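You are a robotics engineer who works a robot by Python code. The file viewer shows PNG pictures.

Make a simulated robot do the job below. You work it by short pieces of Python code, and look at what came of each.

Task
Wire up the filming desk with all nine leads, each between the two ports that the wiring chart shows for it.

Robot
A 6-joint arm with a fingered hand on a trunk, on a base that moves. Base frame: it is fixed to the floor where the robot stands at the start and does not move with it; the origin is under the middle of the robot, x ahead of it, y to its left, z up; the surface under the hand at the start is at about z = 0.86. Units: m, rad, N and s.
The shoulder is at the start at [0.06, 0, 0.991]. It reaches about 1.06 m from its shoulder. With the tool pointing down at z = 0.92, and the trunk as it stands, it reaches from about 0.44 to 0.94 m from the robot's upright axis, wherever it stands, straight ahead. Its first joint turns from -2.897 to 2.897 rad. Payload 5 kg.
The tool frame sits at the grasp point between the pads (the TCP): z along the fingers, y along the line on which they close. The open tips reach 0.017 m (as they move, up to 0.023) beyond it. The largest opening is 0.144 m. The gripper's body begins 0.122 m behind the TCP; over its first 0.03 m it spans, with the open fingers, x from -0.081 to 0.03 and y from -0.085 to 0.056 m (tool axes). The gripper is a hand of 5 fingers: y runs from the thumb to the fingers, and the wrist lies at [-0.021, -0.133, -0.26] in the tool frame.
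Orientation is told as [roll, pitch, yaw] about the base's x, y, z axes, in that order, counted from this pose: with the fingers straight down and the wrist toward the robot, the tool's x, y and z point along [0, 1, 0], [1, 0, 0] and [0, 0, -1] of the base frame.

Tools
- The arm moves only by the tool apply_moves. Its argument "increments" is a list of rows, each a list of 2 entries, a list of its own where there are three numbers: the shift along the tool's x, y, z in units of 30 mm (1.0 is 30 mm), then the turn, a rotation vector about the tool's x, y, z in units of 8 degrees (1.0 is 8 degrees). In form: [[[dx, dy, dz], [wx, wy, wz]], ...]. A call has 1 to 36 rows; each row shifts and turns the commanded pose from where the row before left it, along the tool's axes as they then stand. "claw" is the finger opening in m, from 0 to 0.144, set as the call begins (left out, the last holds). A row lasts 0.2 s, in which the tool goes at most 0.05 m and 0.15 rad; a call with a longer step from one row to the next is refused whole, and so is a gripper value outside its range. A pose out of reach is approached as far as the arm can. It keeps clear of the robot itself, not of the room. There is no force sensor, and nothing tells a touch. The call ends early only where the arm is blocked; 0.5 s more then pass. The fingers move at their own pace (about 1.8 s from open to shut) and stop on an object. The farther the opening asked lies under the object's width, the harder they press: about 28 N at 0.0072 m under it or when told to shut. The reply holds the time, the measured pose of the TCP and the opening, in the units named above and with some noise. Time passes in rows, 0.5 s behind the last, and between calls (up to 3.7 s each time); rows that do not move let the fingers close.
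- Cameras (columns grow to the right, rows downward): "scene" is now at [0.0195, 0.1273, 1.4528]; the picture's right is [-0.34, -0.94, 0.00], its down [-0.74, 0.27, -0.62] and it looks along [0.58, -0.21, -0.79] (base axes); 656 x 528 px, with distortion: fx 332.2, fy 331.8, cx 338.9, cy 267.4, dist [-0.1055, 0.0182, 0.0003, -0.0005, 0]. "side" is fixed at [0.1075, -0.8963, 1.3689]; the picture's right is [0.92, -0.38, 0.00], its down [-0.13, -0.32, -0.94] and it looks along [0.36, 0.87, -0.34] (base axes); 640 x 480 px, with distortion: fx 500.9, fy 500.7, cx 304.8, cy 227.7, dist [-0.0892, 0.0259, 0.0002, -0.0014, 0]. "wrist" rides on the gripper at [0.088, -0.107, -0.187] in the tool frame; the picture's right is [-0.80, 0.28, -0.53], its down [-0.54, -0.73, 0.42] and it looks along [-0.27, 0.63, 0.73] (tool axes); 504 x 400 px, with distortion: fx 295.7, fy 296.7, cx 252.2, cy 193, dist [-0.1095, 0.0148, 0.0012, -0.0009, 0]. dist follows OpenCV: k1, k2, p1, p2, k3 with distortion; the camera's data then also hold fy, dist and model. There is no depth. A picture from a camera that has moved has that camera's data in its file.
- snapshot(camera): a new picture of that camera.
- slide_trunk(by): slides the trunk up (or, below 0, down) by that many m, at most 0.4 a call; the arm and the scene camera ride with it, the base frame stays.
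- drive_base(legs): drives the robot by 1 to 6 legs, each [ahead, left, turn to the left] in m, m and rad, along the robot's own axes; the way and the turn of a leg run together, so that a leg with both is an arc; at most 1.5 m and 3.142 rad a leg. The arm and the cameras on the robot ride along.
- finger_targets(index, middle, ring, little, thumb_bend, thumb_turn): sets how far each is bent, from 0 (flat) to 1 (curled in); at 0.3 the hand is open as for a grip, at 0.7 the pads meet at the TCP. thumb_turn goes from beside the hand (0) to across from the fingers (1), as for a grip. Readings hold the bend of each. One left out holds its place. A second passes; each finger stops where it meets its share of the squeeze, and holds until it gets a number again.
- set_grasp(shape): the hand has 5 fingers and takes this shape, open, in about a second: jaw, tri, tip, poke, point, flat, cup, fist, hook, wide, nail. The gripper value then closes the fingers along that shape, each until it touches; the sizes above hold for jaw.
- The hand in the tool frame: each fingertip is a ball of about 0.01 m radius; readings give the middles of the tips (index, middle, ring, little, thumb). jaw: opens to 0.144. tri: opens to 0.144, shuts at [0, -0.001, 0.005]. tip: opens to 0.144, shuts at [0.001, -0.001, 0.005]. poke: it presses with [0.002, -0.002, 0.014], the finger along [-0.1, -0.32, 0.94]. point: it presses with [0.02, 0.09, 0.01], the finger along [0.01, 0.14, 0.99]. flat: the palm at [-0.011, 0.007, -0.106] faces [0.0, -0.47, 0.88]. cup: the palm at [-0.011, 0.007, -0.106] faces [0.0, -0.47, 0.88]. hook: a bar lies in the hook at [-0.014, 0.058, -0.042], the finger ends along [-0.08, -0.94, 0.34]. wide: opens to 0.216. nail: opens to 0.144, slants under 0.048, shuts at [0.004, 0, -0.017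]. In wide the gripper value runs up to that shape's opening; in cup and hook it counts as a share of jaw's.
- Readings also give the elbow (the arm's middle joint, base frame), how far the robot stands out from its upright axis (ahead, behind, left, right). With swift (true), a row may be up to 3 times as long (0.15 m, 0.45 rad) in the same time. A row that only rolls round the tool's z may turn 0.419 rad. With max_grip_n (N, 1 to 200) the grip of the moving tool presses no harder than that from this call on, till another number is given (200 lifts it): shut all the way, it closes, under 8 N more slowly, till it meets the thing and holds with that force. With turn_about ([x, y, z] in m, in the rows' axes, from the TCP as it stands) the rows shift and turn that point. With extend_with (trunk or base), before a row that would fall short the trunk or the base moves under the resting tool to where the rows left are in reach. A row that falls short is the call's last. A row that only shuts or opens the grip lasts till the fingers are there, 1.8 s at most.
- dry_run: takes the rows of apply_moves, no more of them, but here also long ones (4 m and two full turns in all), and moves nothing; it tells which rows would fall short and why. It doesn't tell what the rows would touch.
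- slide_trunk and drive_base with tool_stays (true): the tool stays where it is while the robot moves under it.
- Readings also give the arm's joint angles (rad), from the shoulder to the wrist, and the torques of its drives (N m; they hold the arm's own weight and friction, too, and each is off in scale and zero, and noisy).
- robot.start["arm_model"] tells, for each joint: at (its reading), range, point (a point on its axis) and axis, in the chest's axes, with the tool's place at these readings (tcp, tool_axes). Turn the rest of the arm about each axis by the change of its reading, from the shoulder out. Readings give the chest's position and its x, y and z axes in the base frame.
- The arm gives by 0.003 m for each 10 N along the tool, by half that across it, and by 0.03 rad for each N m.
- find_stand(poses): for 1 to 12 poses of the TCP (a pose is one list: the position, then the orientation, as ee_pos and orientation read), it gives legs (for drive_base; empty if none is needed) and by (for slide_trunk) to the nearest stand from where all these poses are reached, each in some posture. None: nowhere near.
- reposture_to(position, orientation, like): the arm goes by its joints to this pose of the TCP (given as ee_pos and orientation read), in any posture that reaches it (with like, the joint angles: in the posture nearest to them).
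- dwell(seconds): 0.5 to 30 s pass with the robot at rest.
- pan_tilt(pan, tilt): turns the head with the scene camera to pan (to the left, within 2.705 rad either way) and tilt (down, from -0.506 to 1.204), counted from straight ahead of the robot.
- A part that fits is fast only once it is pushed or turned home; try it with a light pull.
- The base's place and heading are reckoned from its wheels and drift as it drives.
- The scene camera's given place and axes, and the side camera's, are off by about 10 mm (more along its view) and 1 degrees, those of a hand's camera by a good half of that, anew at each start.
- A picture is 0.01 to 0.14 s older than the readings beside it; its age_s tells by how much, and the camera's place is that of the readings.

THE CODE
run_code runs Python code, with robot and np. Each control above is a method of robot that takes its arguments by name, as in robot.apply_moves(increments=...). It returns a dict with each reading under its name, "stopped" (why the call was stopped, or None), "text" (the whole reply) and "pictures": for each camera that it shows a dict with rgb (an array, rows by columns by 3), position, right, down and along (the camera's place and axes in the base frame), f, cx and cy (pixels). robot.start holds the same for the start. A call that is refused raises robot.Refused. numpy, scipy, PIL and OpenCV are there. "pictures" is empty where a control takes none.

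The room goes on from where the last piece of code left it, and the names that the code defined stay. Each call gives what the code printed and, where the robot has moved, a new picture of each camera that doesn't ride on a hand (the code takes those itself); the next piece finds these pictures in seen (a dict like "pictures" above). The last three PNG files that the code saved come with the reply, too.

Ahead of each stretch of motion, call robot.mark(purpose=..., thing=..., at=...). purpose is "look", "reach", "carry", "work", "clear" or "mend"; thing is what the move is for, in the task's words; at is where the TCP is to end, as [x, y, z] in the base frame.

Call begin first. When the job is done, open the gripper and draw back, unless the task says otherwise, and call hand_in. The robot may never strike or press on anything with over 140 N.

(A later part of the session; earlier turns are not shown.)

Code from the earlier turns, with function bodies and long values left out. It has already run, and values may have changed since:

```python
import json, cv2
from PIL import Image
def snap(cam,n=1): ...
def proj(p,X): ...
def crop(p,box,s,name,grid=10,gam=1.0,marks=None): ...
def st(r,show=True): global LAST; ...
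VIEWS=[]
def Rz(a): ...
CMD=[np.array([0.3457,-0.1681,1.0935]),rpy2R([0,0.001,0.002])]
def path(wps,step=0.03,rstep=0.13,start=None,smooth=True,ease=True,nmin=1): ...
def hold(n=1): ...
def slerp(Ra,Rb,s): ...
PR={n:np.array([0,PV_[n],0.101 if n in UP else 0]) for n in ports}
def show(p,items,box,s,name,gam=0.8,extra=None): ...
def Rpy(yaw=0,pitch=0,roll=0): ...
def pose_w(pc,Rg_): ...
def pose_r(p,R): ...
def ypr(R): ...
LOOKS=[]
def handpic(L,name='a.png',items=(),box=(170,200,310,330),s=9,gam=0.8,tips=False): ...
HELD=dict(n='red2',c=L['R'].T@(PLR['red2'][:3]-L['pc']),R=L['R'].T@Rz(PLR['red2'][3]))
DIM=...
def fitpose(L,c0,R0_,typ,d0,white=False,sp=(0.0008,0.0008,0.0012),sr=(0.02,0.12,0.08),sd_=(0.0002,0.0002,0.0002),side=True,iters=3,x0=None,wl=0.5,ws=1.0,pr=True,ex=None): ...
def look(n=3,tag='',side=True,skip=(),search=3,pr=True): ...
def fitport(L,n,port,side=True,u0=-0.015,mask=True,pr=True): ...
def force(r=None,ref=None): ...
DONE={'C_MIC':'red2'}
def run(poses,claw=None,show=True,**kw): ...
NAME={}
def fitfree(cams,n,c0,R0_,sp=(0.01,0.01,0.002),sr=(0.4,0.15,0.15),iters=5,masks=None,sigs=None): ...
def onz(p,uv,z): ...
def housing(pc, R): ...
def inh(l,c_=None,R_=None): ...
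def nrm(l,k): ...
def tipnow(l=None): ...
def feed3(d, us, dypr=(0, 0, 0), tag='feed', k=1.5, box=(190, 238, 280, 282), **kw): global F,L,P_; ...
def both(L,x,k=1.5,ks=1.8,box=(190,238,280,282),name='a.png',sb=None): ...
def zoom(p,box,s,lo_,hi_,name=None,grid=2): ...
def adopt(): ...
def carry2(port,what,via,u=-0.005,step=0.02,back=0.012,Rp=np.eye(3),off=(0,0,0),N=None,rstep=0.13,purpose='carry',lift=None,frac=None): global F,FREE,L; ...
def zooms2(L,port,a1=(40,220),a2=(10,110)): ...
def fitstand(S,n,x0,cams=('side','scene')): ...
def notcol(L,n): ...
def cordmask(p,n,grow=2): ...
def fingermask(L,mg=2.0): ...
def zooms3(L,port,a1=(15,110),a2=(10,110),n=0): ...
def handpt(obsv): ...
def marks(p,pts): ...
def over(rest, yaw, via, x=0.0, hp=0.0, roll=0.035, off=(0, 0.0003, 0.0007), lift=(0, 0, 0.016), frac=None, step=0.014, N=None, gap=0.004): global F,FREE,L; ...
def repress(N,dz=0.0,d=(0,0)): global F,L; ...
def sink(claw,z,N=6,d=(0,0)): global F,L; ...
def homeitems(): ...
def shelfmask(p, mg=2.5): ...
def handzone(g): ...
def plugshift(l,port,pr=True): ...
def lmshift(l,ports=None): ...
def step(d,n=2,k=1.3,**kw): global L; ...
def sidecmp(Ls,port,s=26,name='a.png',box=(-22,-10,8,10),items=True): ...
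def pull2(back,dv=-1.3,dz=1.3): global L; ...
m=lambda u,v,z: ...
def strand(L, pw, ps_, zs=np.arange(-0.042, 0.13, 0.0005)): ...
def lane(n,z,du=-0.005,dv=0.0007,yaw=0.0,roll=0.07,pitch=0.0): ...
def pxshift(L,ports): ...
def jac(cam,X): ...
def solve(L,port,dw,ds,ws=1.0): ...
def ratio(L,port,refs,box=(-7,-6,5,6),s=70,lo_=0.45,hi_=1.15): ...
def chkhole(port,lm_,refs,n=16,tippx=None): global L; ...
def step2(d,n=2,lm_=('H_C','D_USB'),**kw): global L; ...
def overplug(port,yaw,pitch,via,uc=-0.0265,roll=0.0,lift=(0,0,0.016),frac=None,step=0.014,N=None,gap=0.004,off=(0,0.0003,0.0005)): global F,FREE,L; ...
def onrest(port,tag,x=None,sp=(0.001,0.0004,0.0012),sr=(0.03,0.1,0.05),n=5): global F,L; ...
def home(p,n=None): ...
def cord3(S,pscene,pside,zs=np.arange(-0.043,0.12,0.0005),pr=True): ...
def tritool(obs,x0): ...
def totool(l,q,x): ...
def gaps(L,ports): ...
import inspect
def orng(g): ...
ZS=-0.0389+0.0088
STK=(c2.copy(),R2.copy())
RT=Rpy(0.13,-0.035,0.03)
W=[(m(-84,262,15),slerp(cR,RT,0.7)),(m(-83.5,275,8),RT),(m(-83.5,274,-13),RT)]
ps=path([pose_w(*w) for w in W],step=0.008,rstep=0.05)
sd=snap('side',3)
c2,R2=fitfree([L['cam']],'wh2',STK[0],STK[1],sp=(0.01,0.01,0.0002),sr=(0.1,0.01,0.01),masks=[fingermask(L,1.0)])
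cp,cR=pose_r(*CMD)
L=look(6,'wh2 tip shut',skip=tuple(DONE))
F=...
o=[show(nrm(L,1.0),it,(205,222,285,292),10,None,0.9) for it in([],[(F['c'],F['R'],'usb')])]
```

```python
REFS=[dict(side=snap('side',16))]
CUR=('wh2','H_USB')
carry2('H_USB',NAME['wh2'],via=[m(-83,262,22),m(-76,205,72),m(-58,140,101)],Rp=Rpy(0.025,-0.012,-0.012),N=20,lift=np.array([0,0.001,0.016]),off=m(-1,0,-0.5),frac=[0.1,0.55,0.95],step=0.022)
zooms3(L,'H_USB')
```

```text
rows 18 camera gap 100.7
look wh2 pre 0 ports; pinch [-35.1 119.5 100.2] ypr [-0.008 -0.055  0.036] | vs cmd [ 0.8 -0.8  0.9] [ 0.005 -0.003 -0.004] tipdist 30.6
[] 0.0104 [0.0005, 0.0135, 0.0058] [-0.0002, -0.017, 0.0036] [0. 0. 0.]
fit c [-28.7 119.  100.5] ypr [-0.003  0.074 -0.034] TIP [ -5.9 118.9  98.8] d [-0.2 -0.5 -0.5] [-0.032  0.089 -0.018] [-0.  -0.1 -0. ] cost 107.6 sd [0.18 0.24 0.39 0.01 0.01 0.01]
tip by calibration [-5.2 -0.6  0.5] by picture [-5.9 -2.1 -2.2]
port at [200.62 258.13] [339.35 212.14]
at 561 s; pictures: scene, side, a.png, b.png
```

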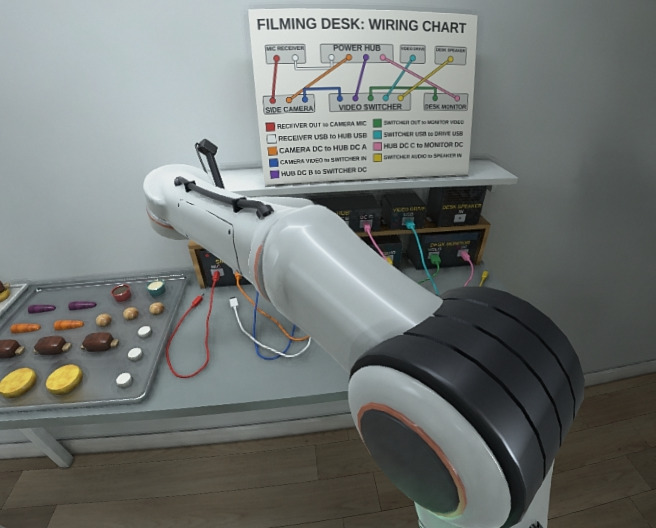

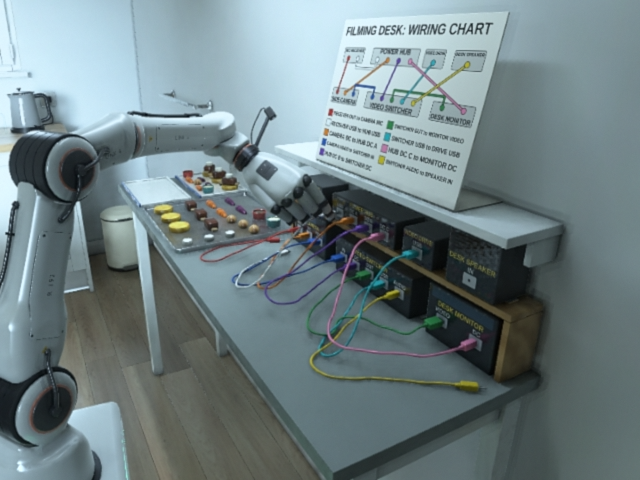

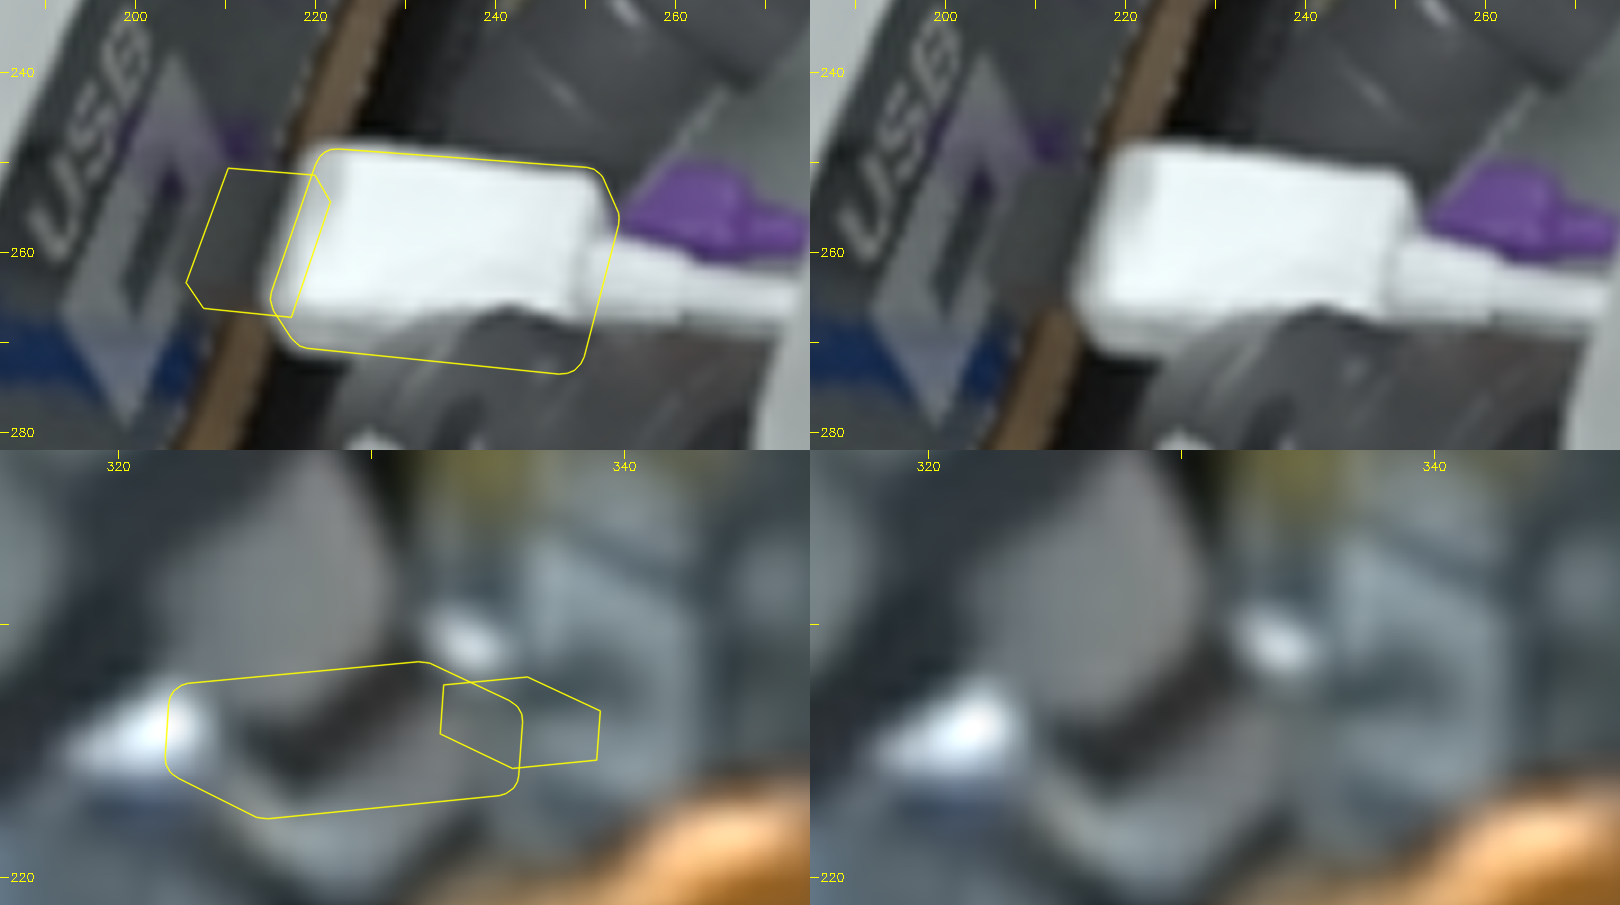

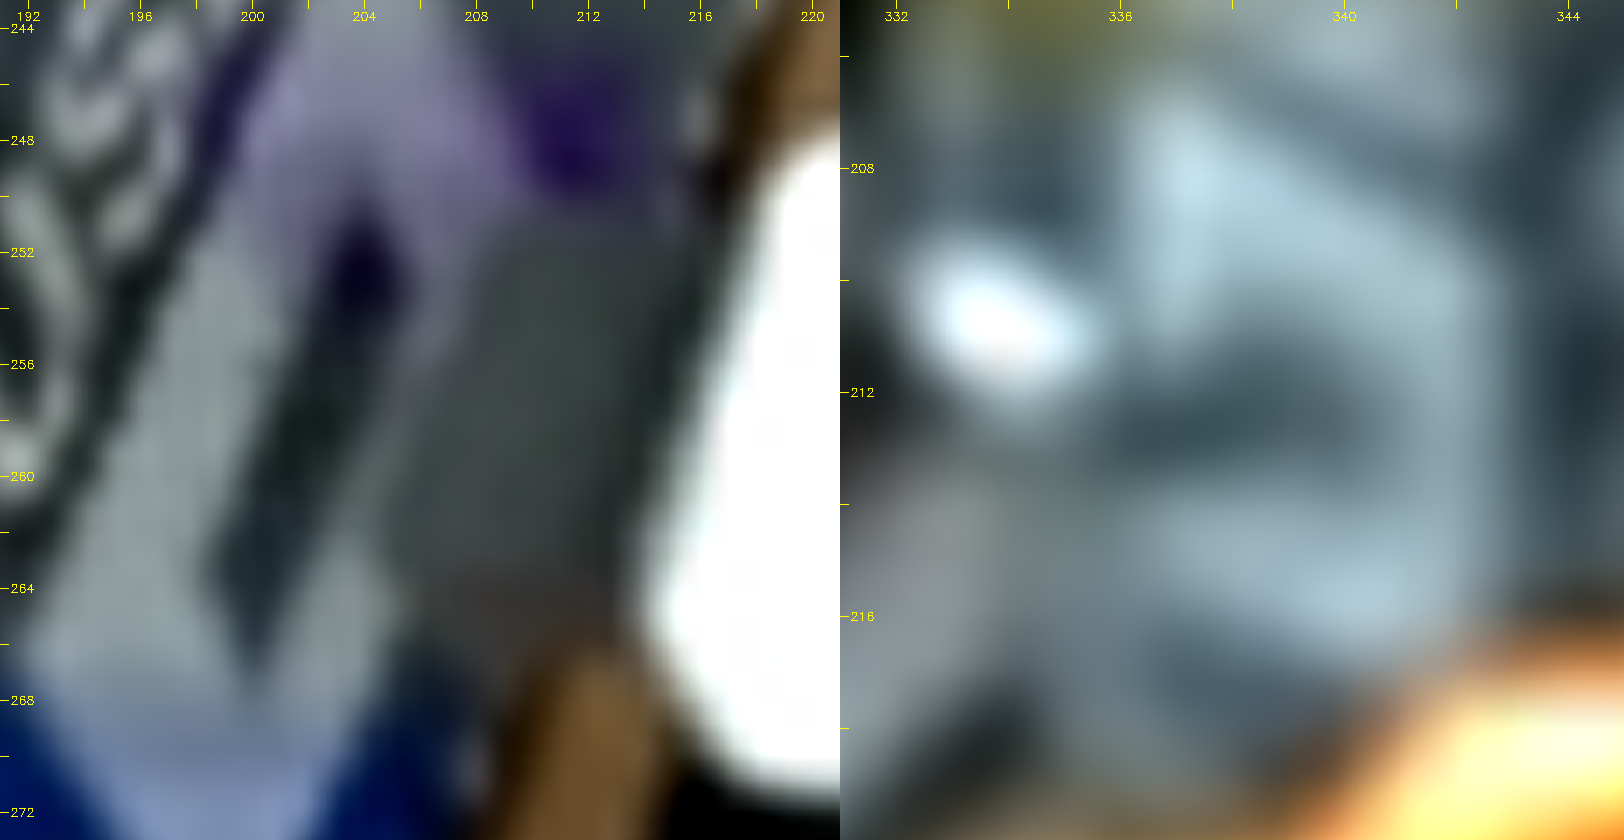

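```python
L=look(16,'wh2 pre',skip=tuple(DONE));print(list(VIEWS[L['i']]['ob']))
x=inh(L);print('tip',((tipnow()-PR['H_USB'])*1000).round(2),ypr(x[1]))
Ls=[l for l in LOOKS if l.get('tag')=='wh2 tip shut'][-1]
box=(190,238,270,282)
def slot(o,b,s,sh=(0,0)):
    X=PR['H_USB']+np.array([[0,a,c] for a,c in[(.0065,.00275),(-.0065,.00275),(-.0065,-.00275),(.0065,-.00275)]])
    cv2.polylines(o,[((proj(L['cam'],X)+sh-b[:2])*s).round().astype(np.int32)],True,(0,255,0),1)
def dark(p): 
    q=dict(p);q['rgb']=np.clip((p['rgb']-15)*255/130,0,255);return q
o1=show(dark(L['cam']),[x],box,18,None,0.9,slot);o2=show(dark(L['cam']),[],box,18,None,0.9)
Image.fromarray(np.vstack([o1,o2])).save('a.png')
o=[show(Ls['cam'],[],box,10,None,0.9),show(L['cam'],[],box,10,None,0.9)];o2=[show(Ls['cam'],[inh(Ls)],box,10,None,0.9),show(L['cam'],[x],box,10,None,0.9)]
Image.fromarray(np.vstack([np.hstack(o),np.hstack(o2)])).save('b.png')
print(jac(L['cam'],PR['H_USB']).round(2))
```

```text
look wh2 pre 0 ports; pinch [-35.1 119.5 100.2] ypr [-0.008 -0.055  0.036] | vs cmd [ 0.8 -0.8  0.9] [ 0.005 -0.003 -0.004] tipdist 30.6
[]
tip [-5.19 -0.64  0.52] [ 0.0303 -0.0148 -0.0161]
[[-1.11 -0.42 -0.35]
 [-0.15  1.04 -0.68]]
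at 561 s; pictures: a.png, b.png
```

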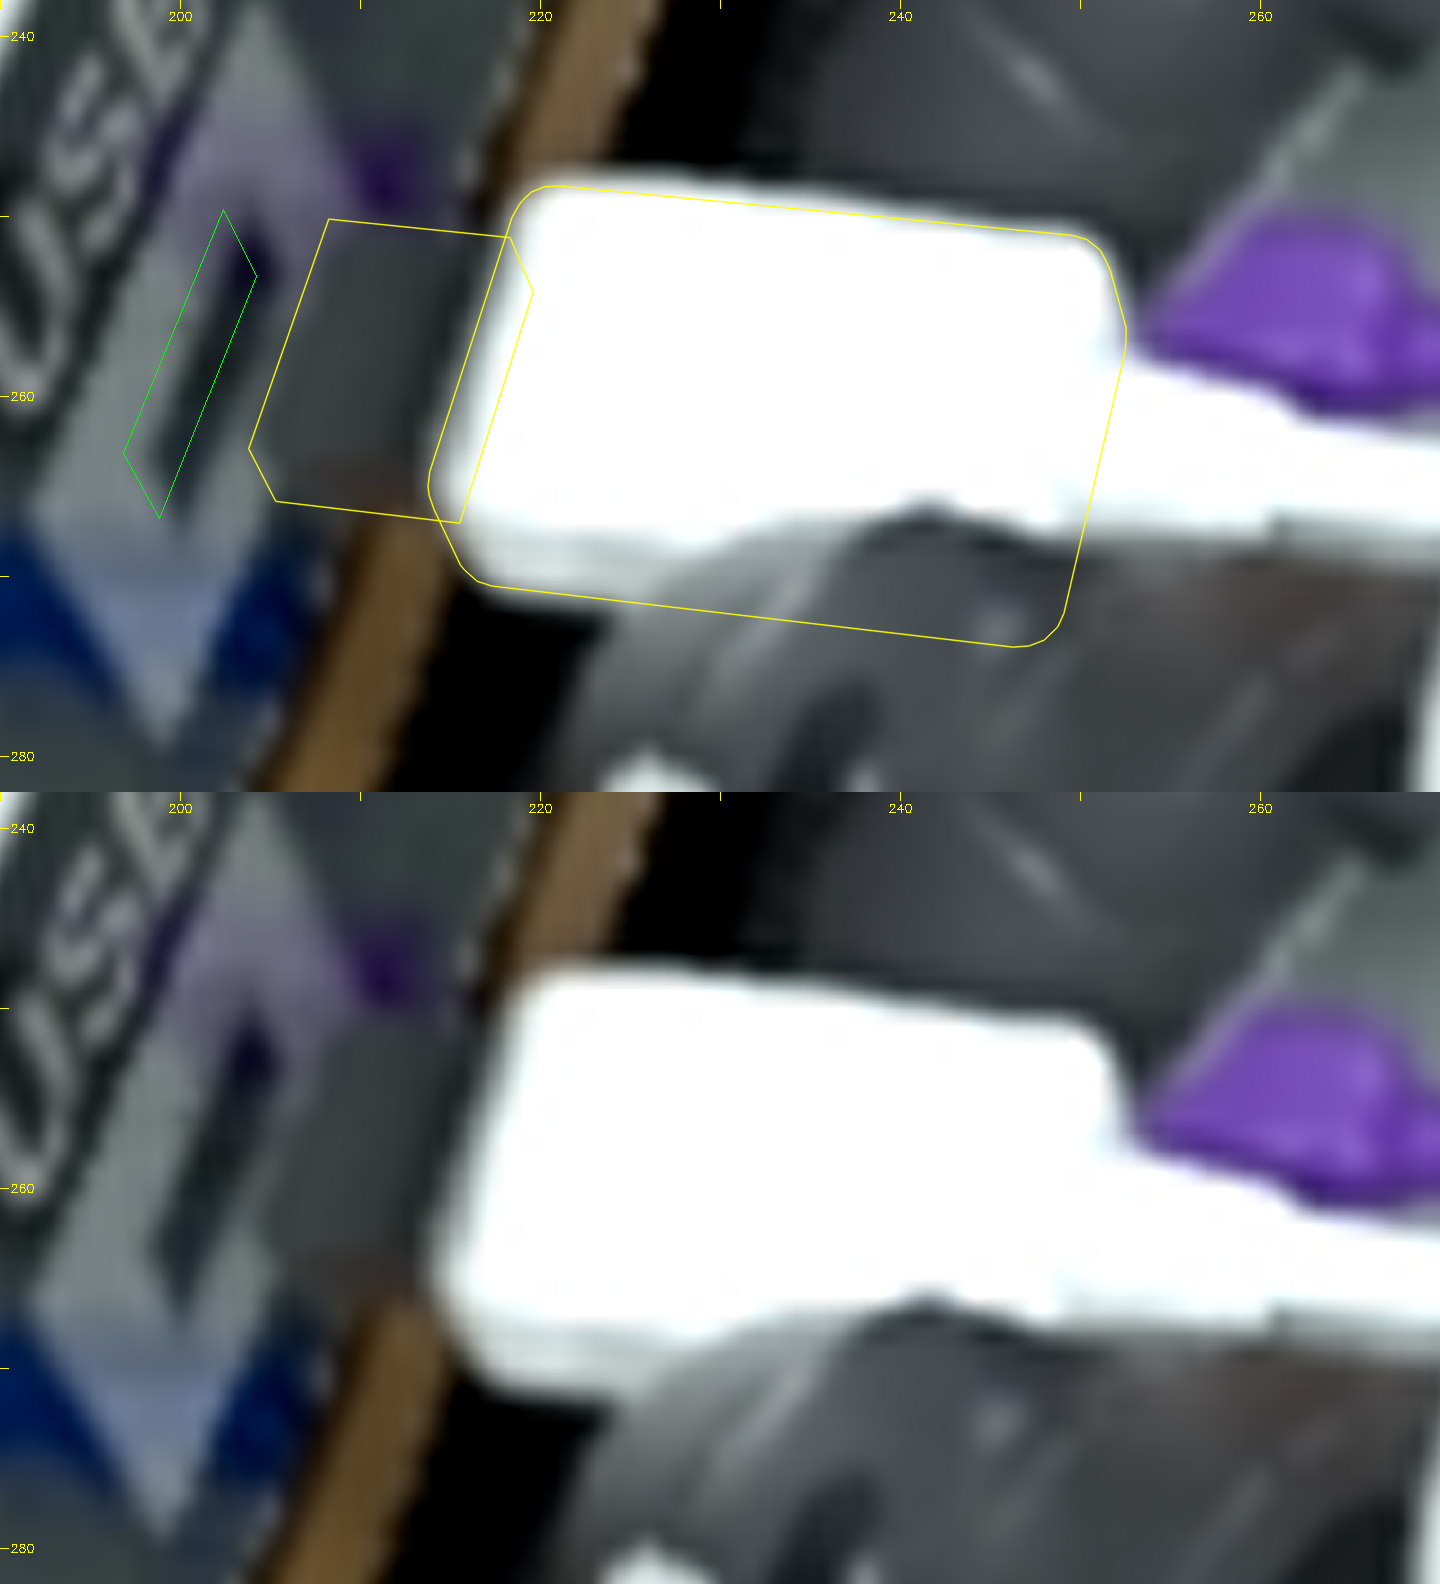

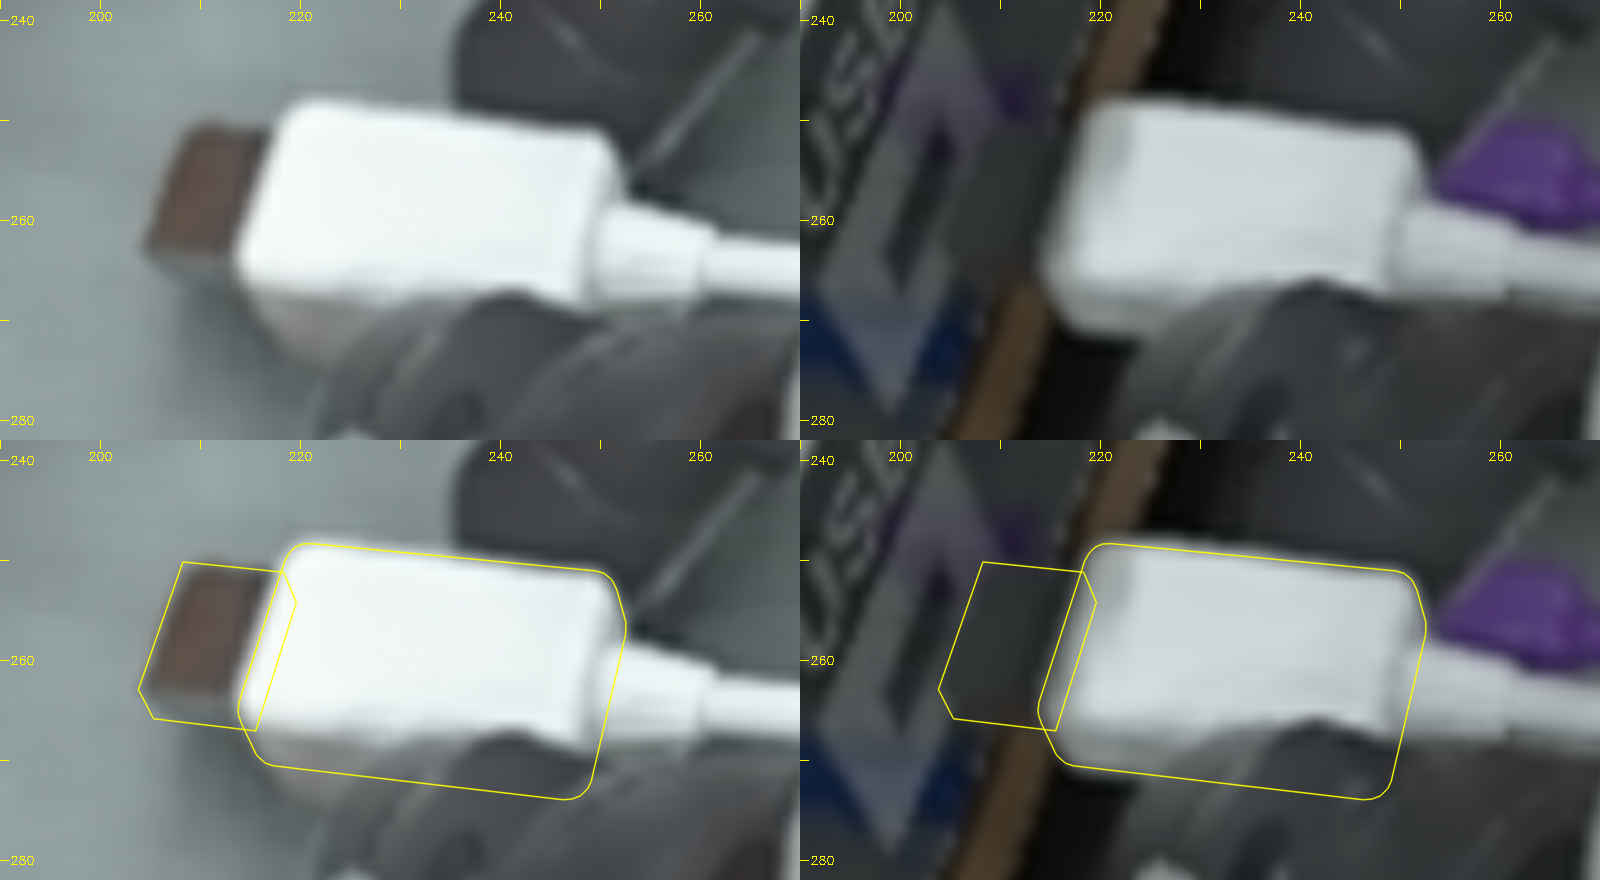

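```python
L['side']=snap('side',32)
a,b_,q,rf,o0=ratio(L,'H_USB',REFS,box=(-9,-6,5,6),s=58);print(o0);print(q);print(rf)
c0=proj(L['side'],PR['H_USB'])[0].round();bx=np.tile(c0,2)+(-9,-6,5,6)
def blade(o,tip,col):
    X=PR['H_USB']+np.array(tip)/1000+np.array([[uu,a,c] for uu in(0,-0.0088) for a,c in[(.006,.00225),(-.006,.00225),(-.006,-.00225),(.006,-.00225)]])
    P=((proj(L['side'],X)-bx[:2])*58).round().astype(np.int32)
    cv2.polylines(o,[cv2.convexHull(P)],True,col,1);cv2.polylines(o,[P[:4]],True,col,1)
blade(a,(-4.3,-1,0),(255,0,0));blade(a,(-5.2,0,1.67),(0,255,255))
X=PR['H_USB']+np.array([[0,a_,c] for a_,c in[(.0065,.00275),(-.0065,.00275),(-.0065,-.00275),(.0065,-.00275)]])
cv2.polylines(b_,[((proj(L['side'],X)-bx[:2])*58).round().astype(np.int32)],True,(0,255,0),1)
Image.fromarray(np.hstack([a,b_])).save('a.png')
p=dict(L['side']);Image.fromarray(np.vstack([show(p,y,(312,200,348,222),36,None,0.7) for y in([x],[])])).save('b.png')
```

```text
numpy/_core/fromnumeric.py:3860: RuntimeWarning: Mean of empty slice.
  return _methods._mean(a, axis=axis, dtype=dtype,
numpy/_core/_methods.py:144: RuntimeWarning: invalid value encountered in divide
  ret = ret.dtype.type(ret / rcount)
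(123, 557)
[]
[]
at 561 s; pictures: a.png, b.png
```

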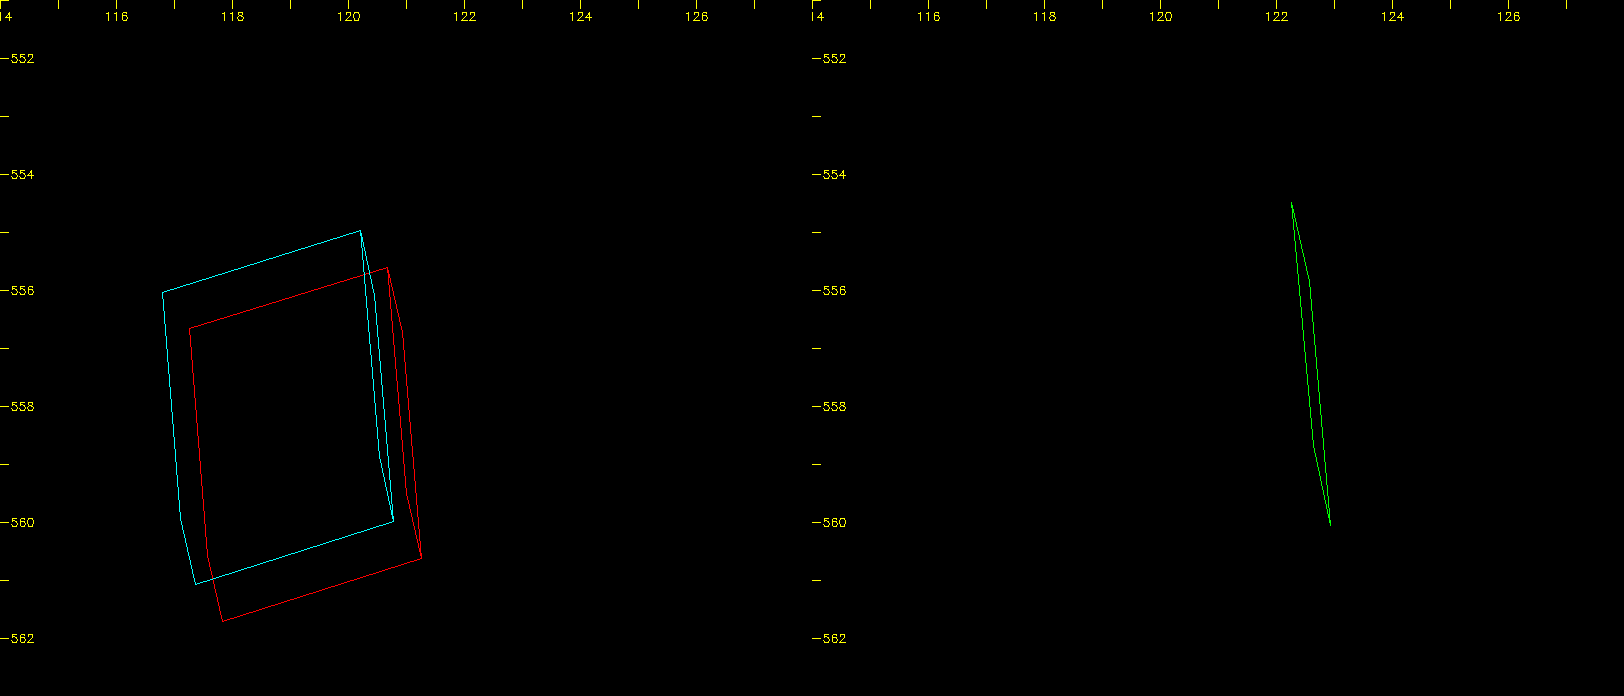

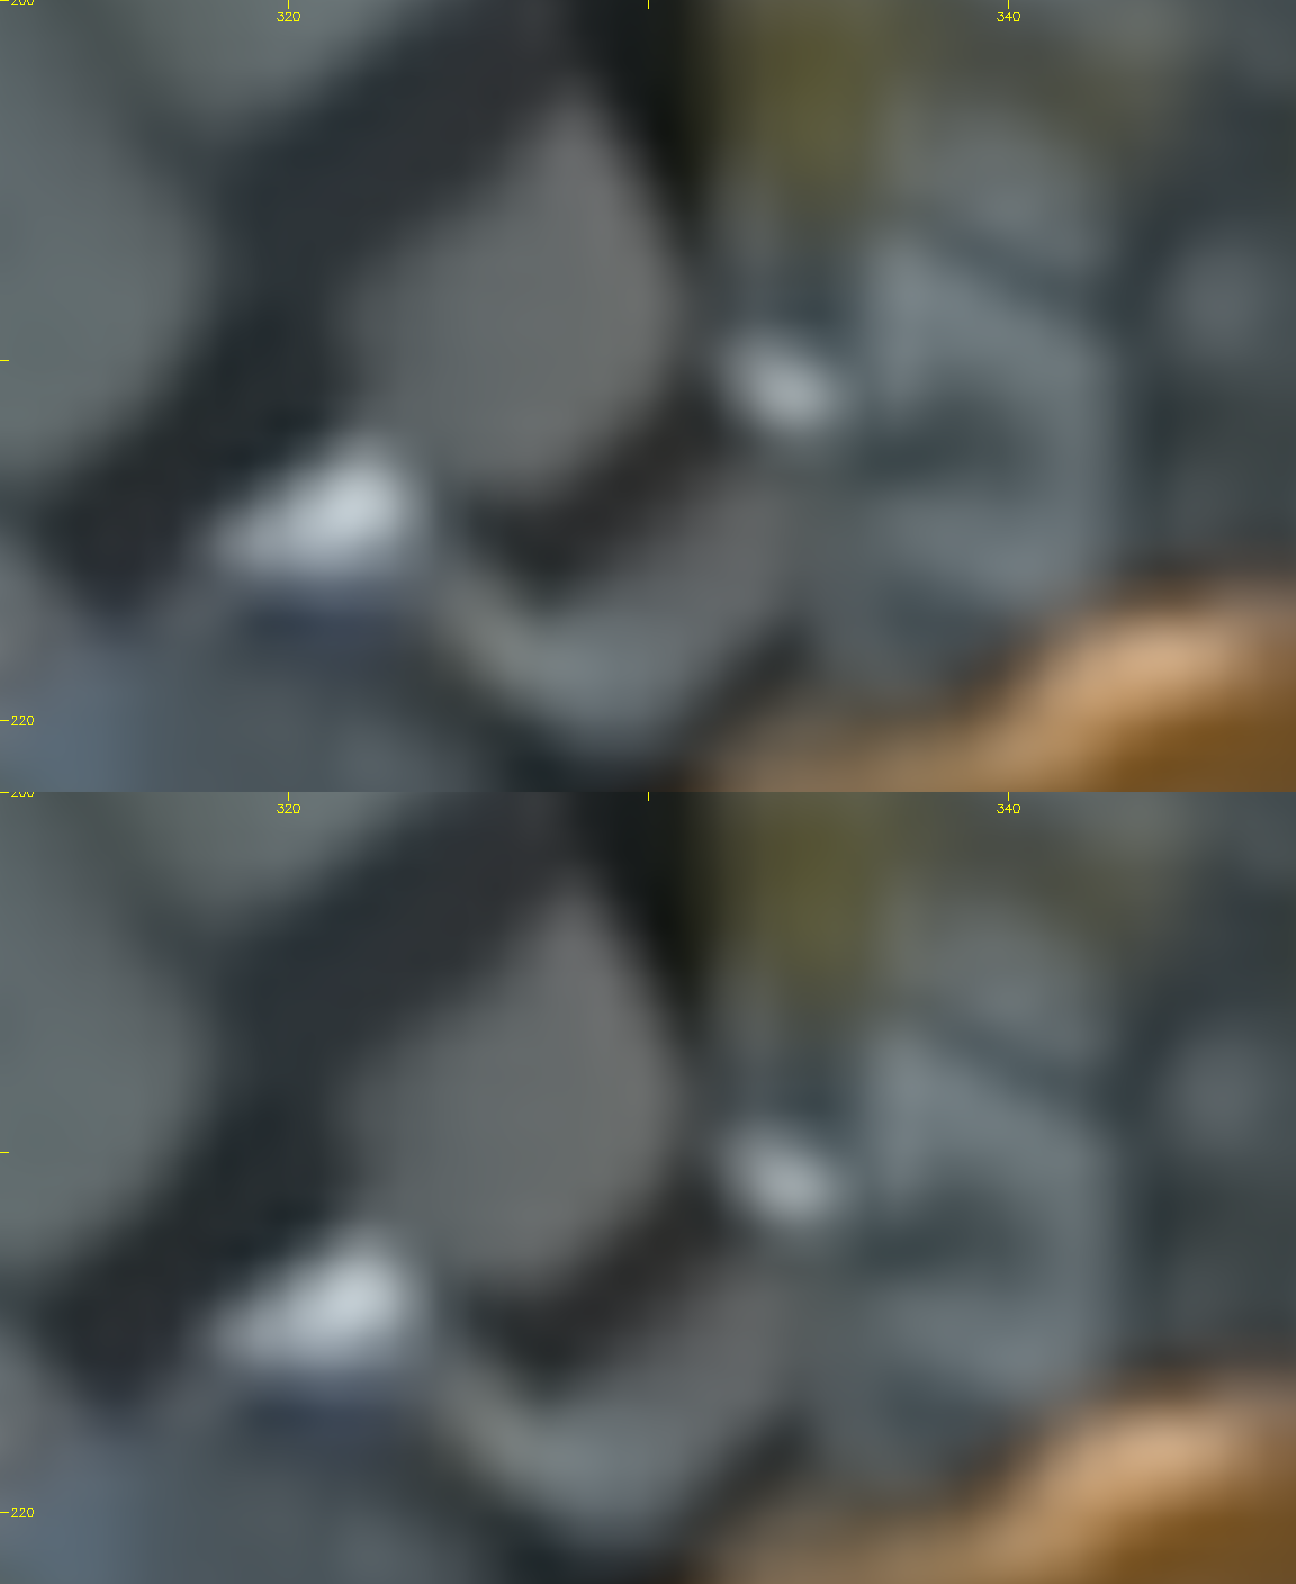

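```python
rgb32=L['side']['rgb']
L=look(8,'wh2 pre',skip=tuple(DONE));L['side']['rgb']=rgb32
def bladepic(L,port,hyps,refs,name='a.png'):
    a,b_,q,rf,o0=ratio(L,port,refs,box=(-9,-6,5,6),s=58);print(o0);print(q)
    c0=proj(L['side'],PR[port])[0].round();bx=np.tile(c0,2)+(-9,-6,5,6)
    c_=zoom(L['side'],bx,58,20,130);a0=a.copy()
    for tip,col in zip(hyps,[(255,0,0),(0,255,255),(255,255,0)]):
        X=PR[port]+np.array(tip)/1000+np.array([[uu,a_,c] for uu in(0,-0.0088) for a_,c in[(.006,.00225),(-.006,.00225),(-.006,-.00225),(.006,-.00225)]])
        P=((proj(L['side'],X)-bx[:2])*58).round().astype(np.int32)
        X2=PR[port]+np.array(tip)/1000+np.array([[-0.0088,a_,c] for a_,c in[(.008,.004),(-.008,.004),(-.008,-.004),(.008,-.004)]])
        P2=((proj(L['side'],X2)-bx[:2])*58).round().astype(np.int32)
        for o in(a,c_): cv2.polylines(o,[cv2.convexHull(P)],True,col,1);cv2.polylines(o,[P[:4]],True,col,1);cv2.polylines(o,[P2],True,col,1)
    X=PR[port]+np.array([[0,a_,c] for a_,c in[(.0065,.00275),(-.0065,.00275),(-.0065,-.00275),(.0065,-.00275)]])
    cv2.polylines(b_,[((proj(L['side'],X)-bx[:2])*58).round().astype(np.int32)],True,(0,255,0),1)
    Image.fromarray(np.vstack([np.hstack([a,b_]),np.hstack([a0,c_])])).save(name)
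bladepic(L,'H_USB',[(-4.3,-1,0),(-5.2,0,1.67)],REFS)
```

```text
look wh2 pre 0 ports; pinch [-35.1 119.5 100.2] ypr [-0.008 -0.055  0.036] | vs cmd [ 0.8 -0.8  0.9] [ 0.005 -0.003 -0.004] tipdist 30.6
(339, 212)
[[1.14 1.22 1.11 1.08 1.05 1.08 1.15 1.27]
 [1.29 1.15 1.01 0.97 0.96 0.99 0.99 1.03]
 [2.53 1.72 1.02 0.96 0.95 0.94 0.95 0.99]
 [3.65 2.49 1.04 0.84 0.93 0.98 0.98 0.97]
 [2.01 1.63 0.81 0.58 0.74 1.07 1.18 1.03]
 [1.17 1.1  0.65 0.48 0.62 0.93 1.22 1.07]
 [1.26 1.1  0.81 0.74 0.78 0.9  1.02 1.02]
 [1.4  1.27 1.06 0.97 0.92 0.94 0.98 1.01]
 [1.38 1.24 1.17 1.22 1.19 1.1  1.06 1.02]]
at 561 s; pictures: a.png
```

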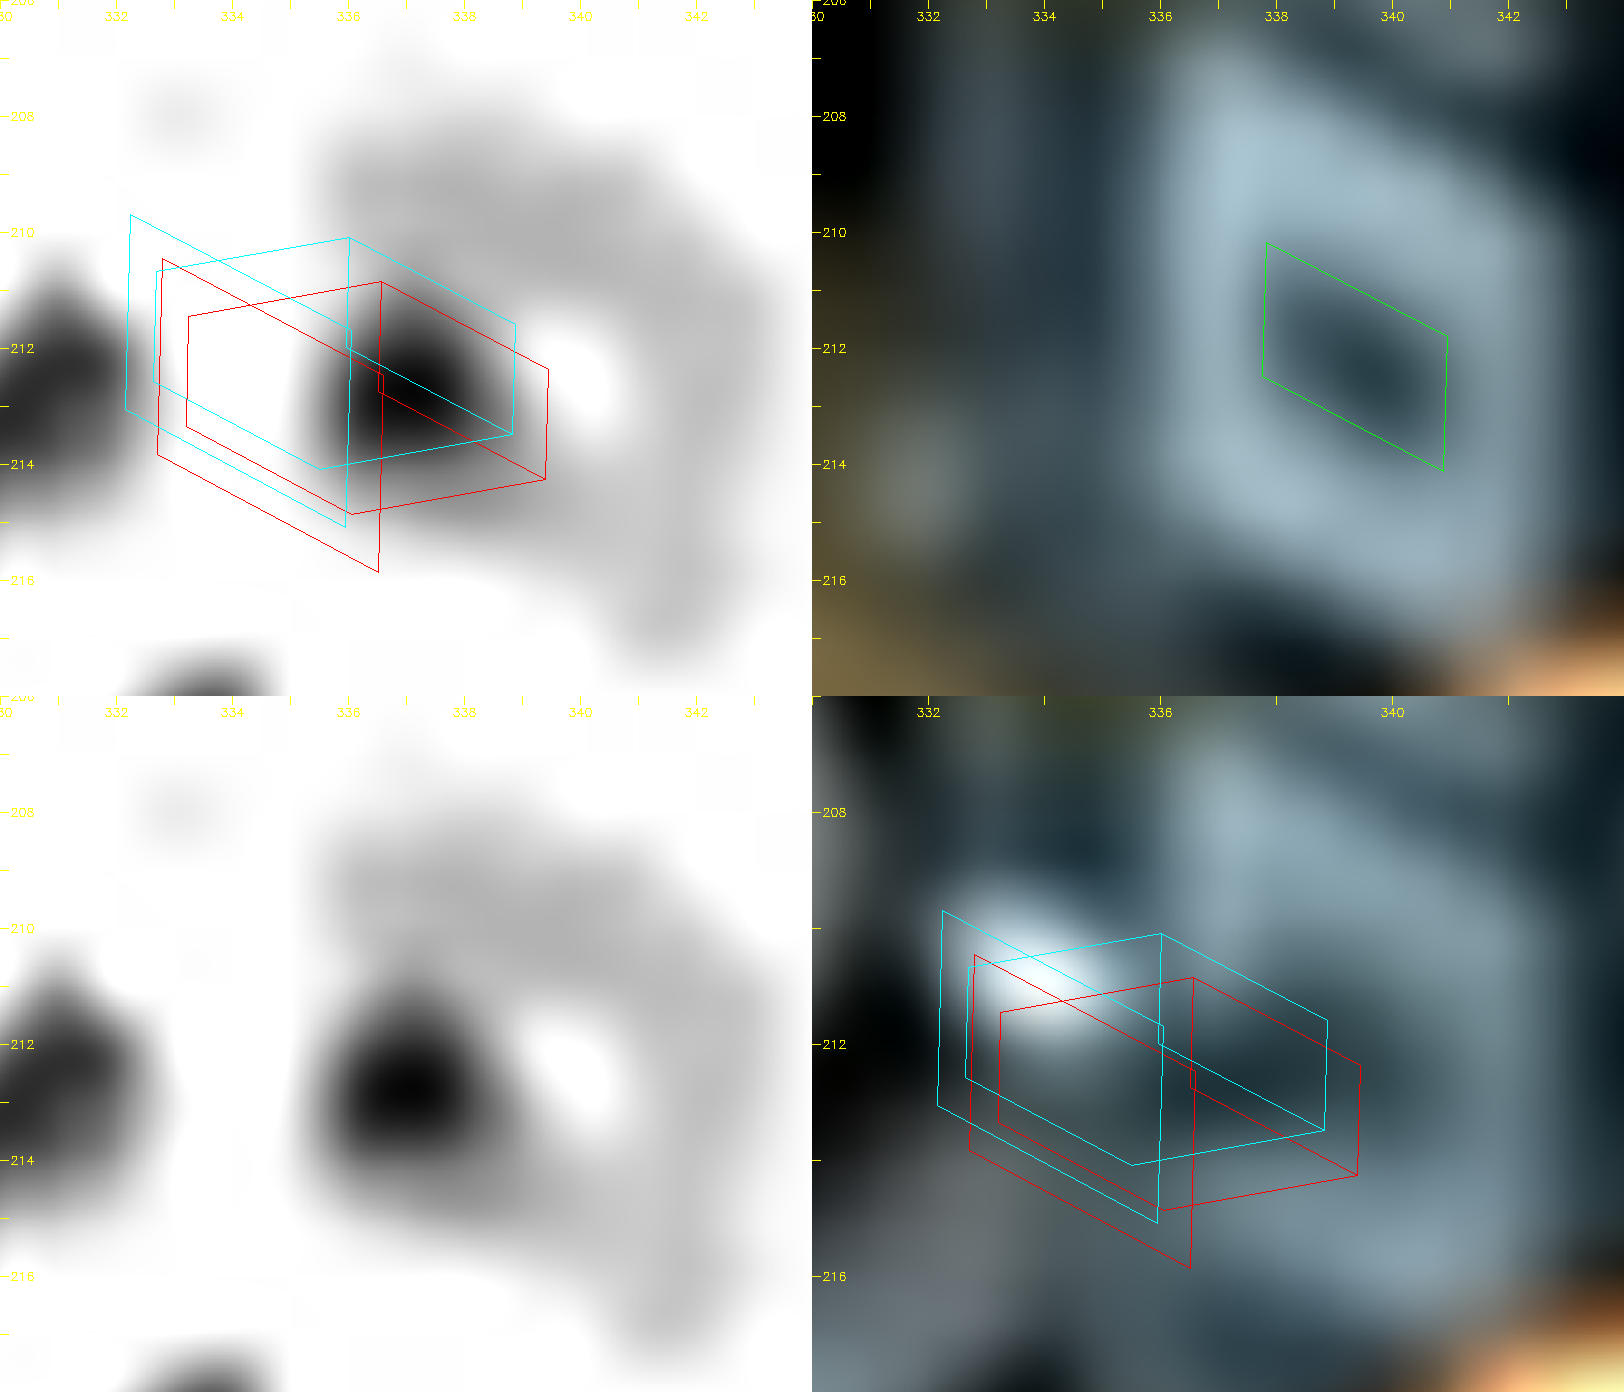

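```python
feed3((0.7,-0.7),[1.5,3.2],dypr=(-0.008,0,0.008))
def usbcheck(port,hyps,refs,box=(190,240,240,276),n=16):
    global L
    L=look(n,CUR[0]+' zoom',skip=tuple(DONE)+(port,));L['side']['rgb']=snap('side',24)['rgb'];x=inh(L)
    def slot(o,b,s,sh=(0,0)):
        X=PR[port]+np.array([[0,a,c] for a,c in[(.0065,.00275),(-.0065,.00275),(-.0065,-.00275),(.0065,-.00275)]])
        cv2.polylines(o,[((proj(L['cam'],X)+sh-b[:2])*s).round().astype(np.int32)],True,(0,255,0),1)
    o1=show(dark(L['cam']),[x],box,17,None,0.9,slot);o2=show(dark(L['cam']),[],box,17,None,0.9)
    print('slot px',proj(L['cam'],PR[port])[0].round(2),'tip px',proj(L['cam'],tipnow())[0].round(2),'tip',((tipnow()-PR[port])*1000).round(2))
    Image.fromarray(np.hstack([o1,o2])).save('b.png');bladepic(L,port,hyps,refs)
usbcheck('H_USB',[(-1.3,0,0)],REFS)
```

```text
look wh2 feed 1 ports; pinch [-31.3 119.6  98.5] ypr [-0.016 -0.056  0.043] | vs cmd [ 1.5 -1.7 -0.1] [ 0.005 -0.004 -0.005] tipdist 30.6
['S_IN'] force [ 0.6 -0.2 -0.3] cmd [-32.8 121.2  98.6]
tip [-1.3 -0.8 -1.2] [ 0.022 -0.016 -0.009]
look wh2 zoom 1 ports; pinch [-31.2 119.5  98.5] ypr [-0.016 -0.056  0.043] | vs cmd [ 1.6 -1.7 -0.1] [ 0.005 -0.004 -0.005] tipdist 30.6
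slot px [204.4  257.81] tip px [206.5  257.89] tip [-1.21 -0.84 -1.19]
(339, 212)
[[1.37 1.43 1.25 1.17 1.15 1.16 1.24 1.28]
 [1.26 1.34 1.16 1.05 1.   1.   1.02 1.01]
 [1.41 1.48 1.11 0.99 0.99 0.94 0.93 0.95]
 [1.74 1.86 1.07 0.77 0.97 0.97 0.88 0.91]
 [1.43 1.86 1.18 0.69 0.87 1.04 0.87 0.89]
 [1.18 1.32 0.93 0.65 0.71 0.86 0.94 0.94]
 [1.45 1.16 0.85 0.82 0.81 0.86 0.94 1.02]
 [1.7  1.31 1.11 1.1  0.98 0.96 1.02 1.08]
 [1.8  1.31 1.3  1.38 1.3  1.21 1.19 1.15]]
at 562 s; pictures: scene, side, b.png, a.png
```

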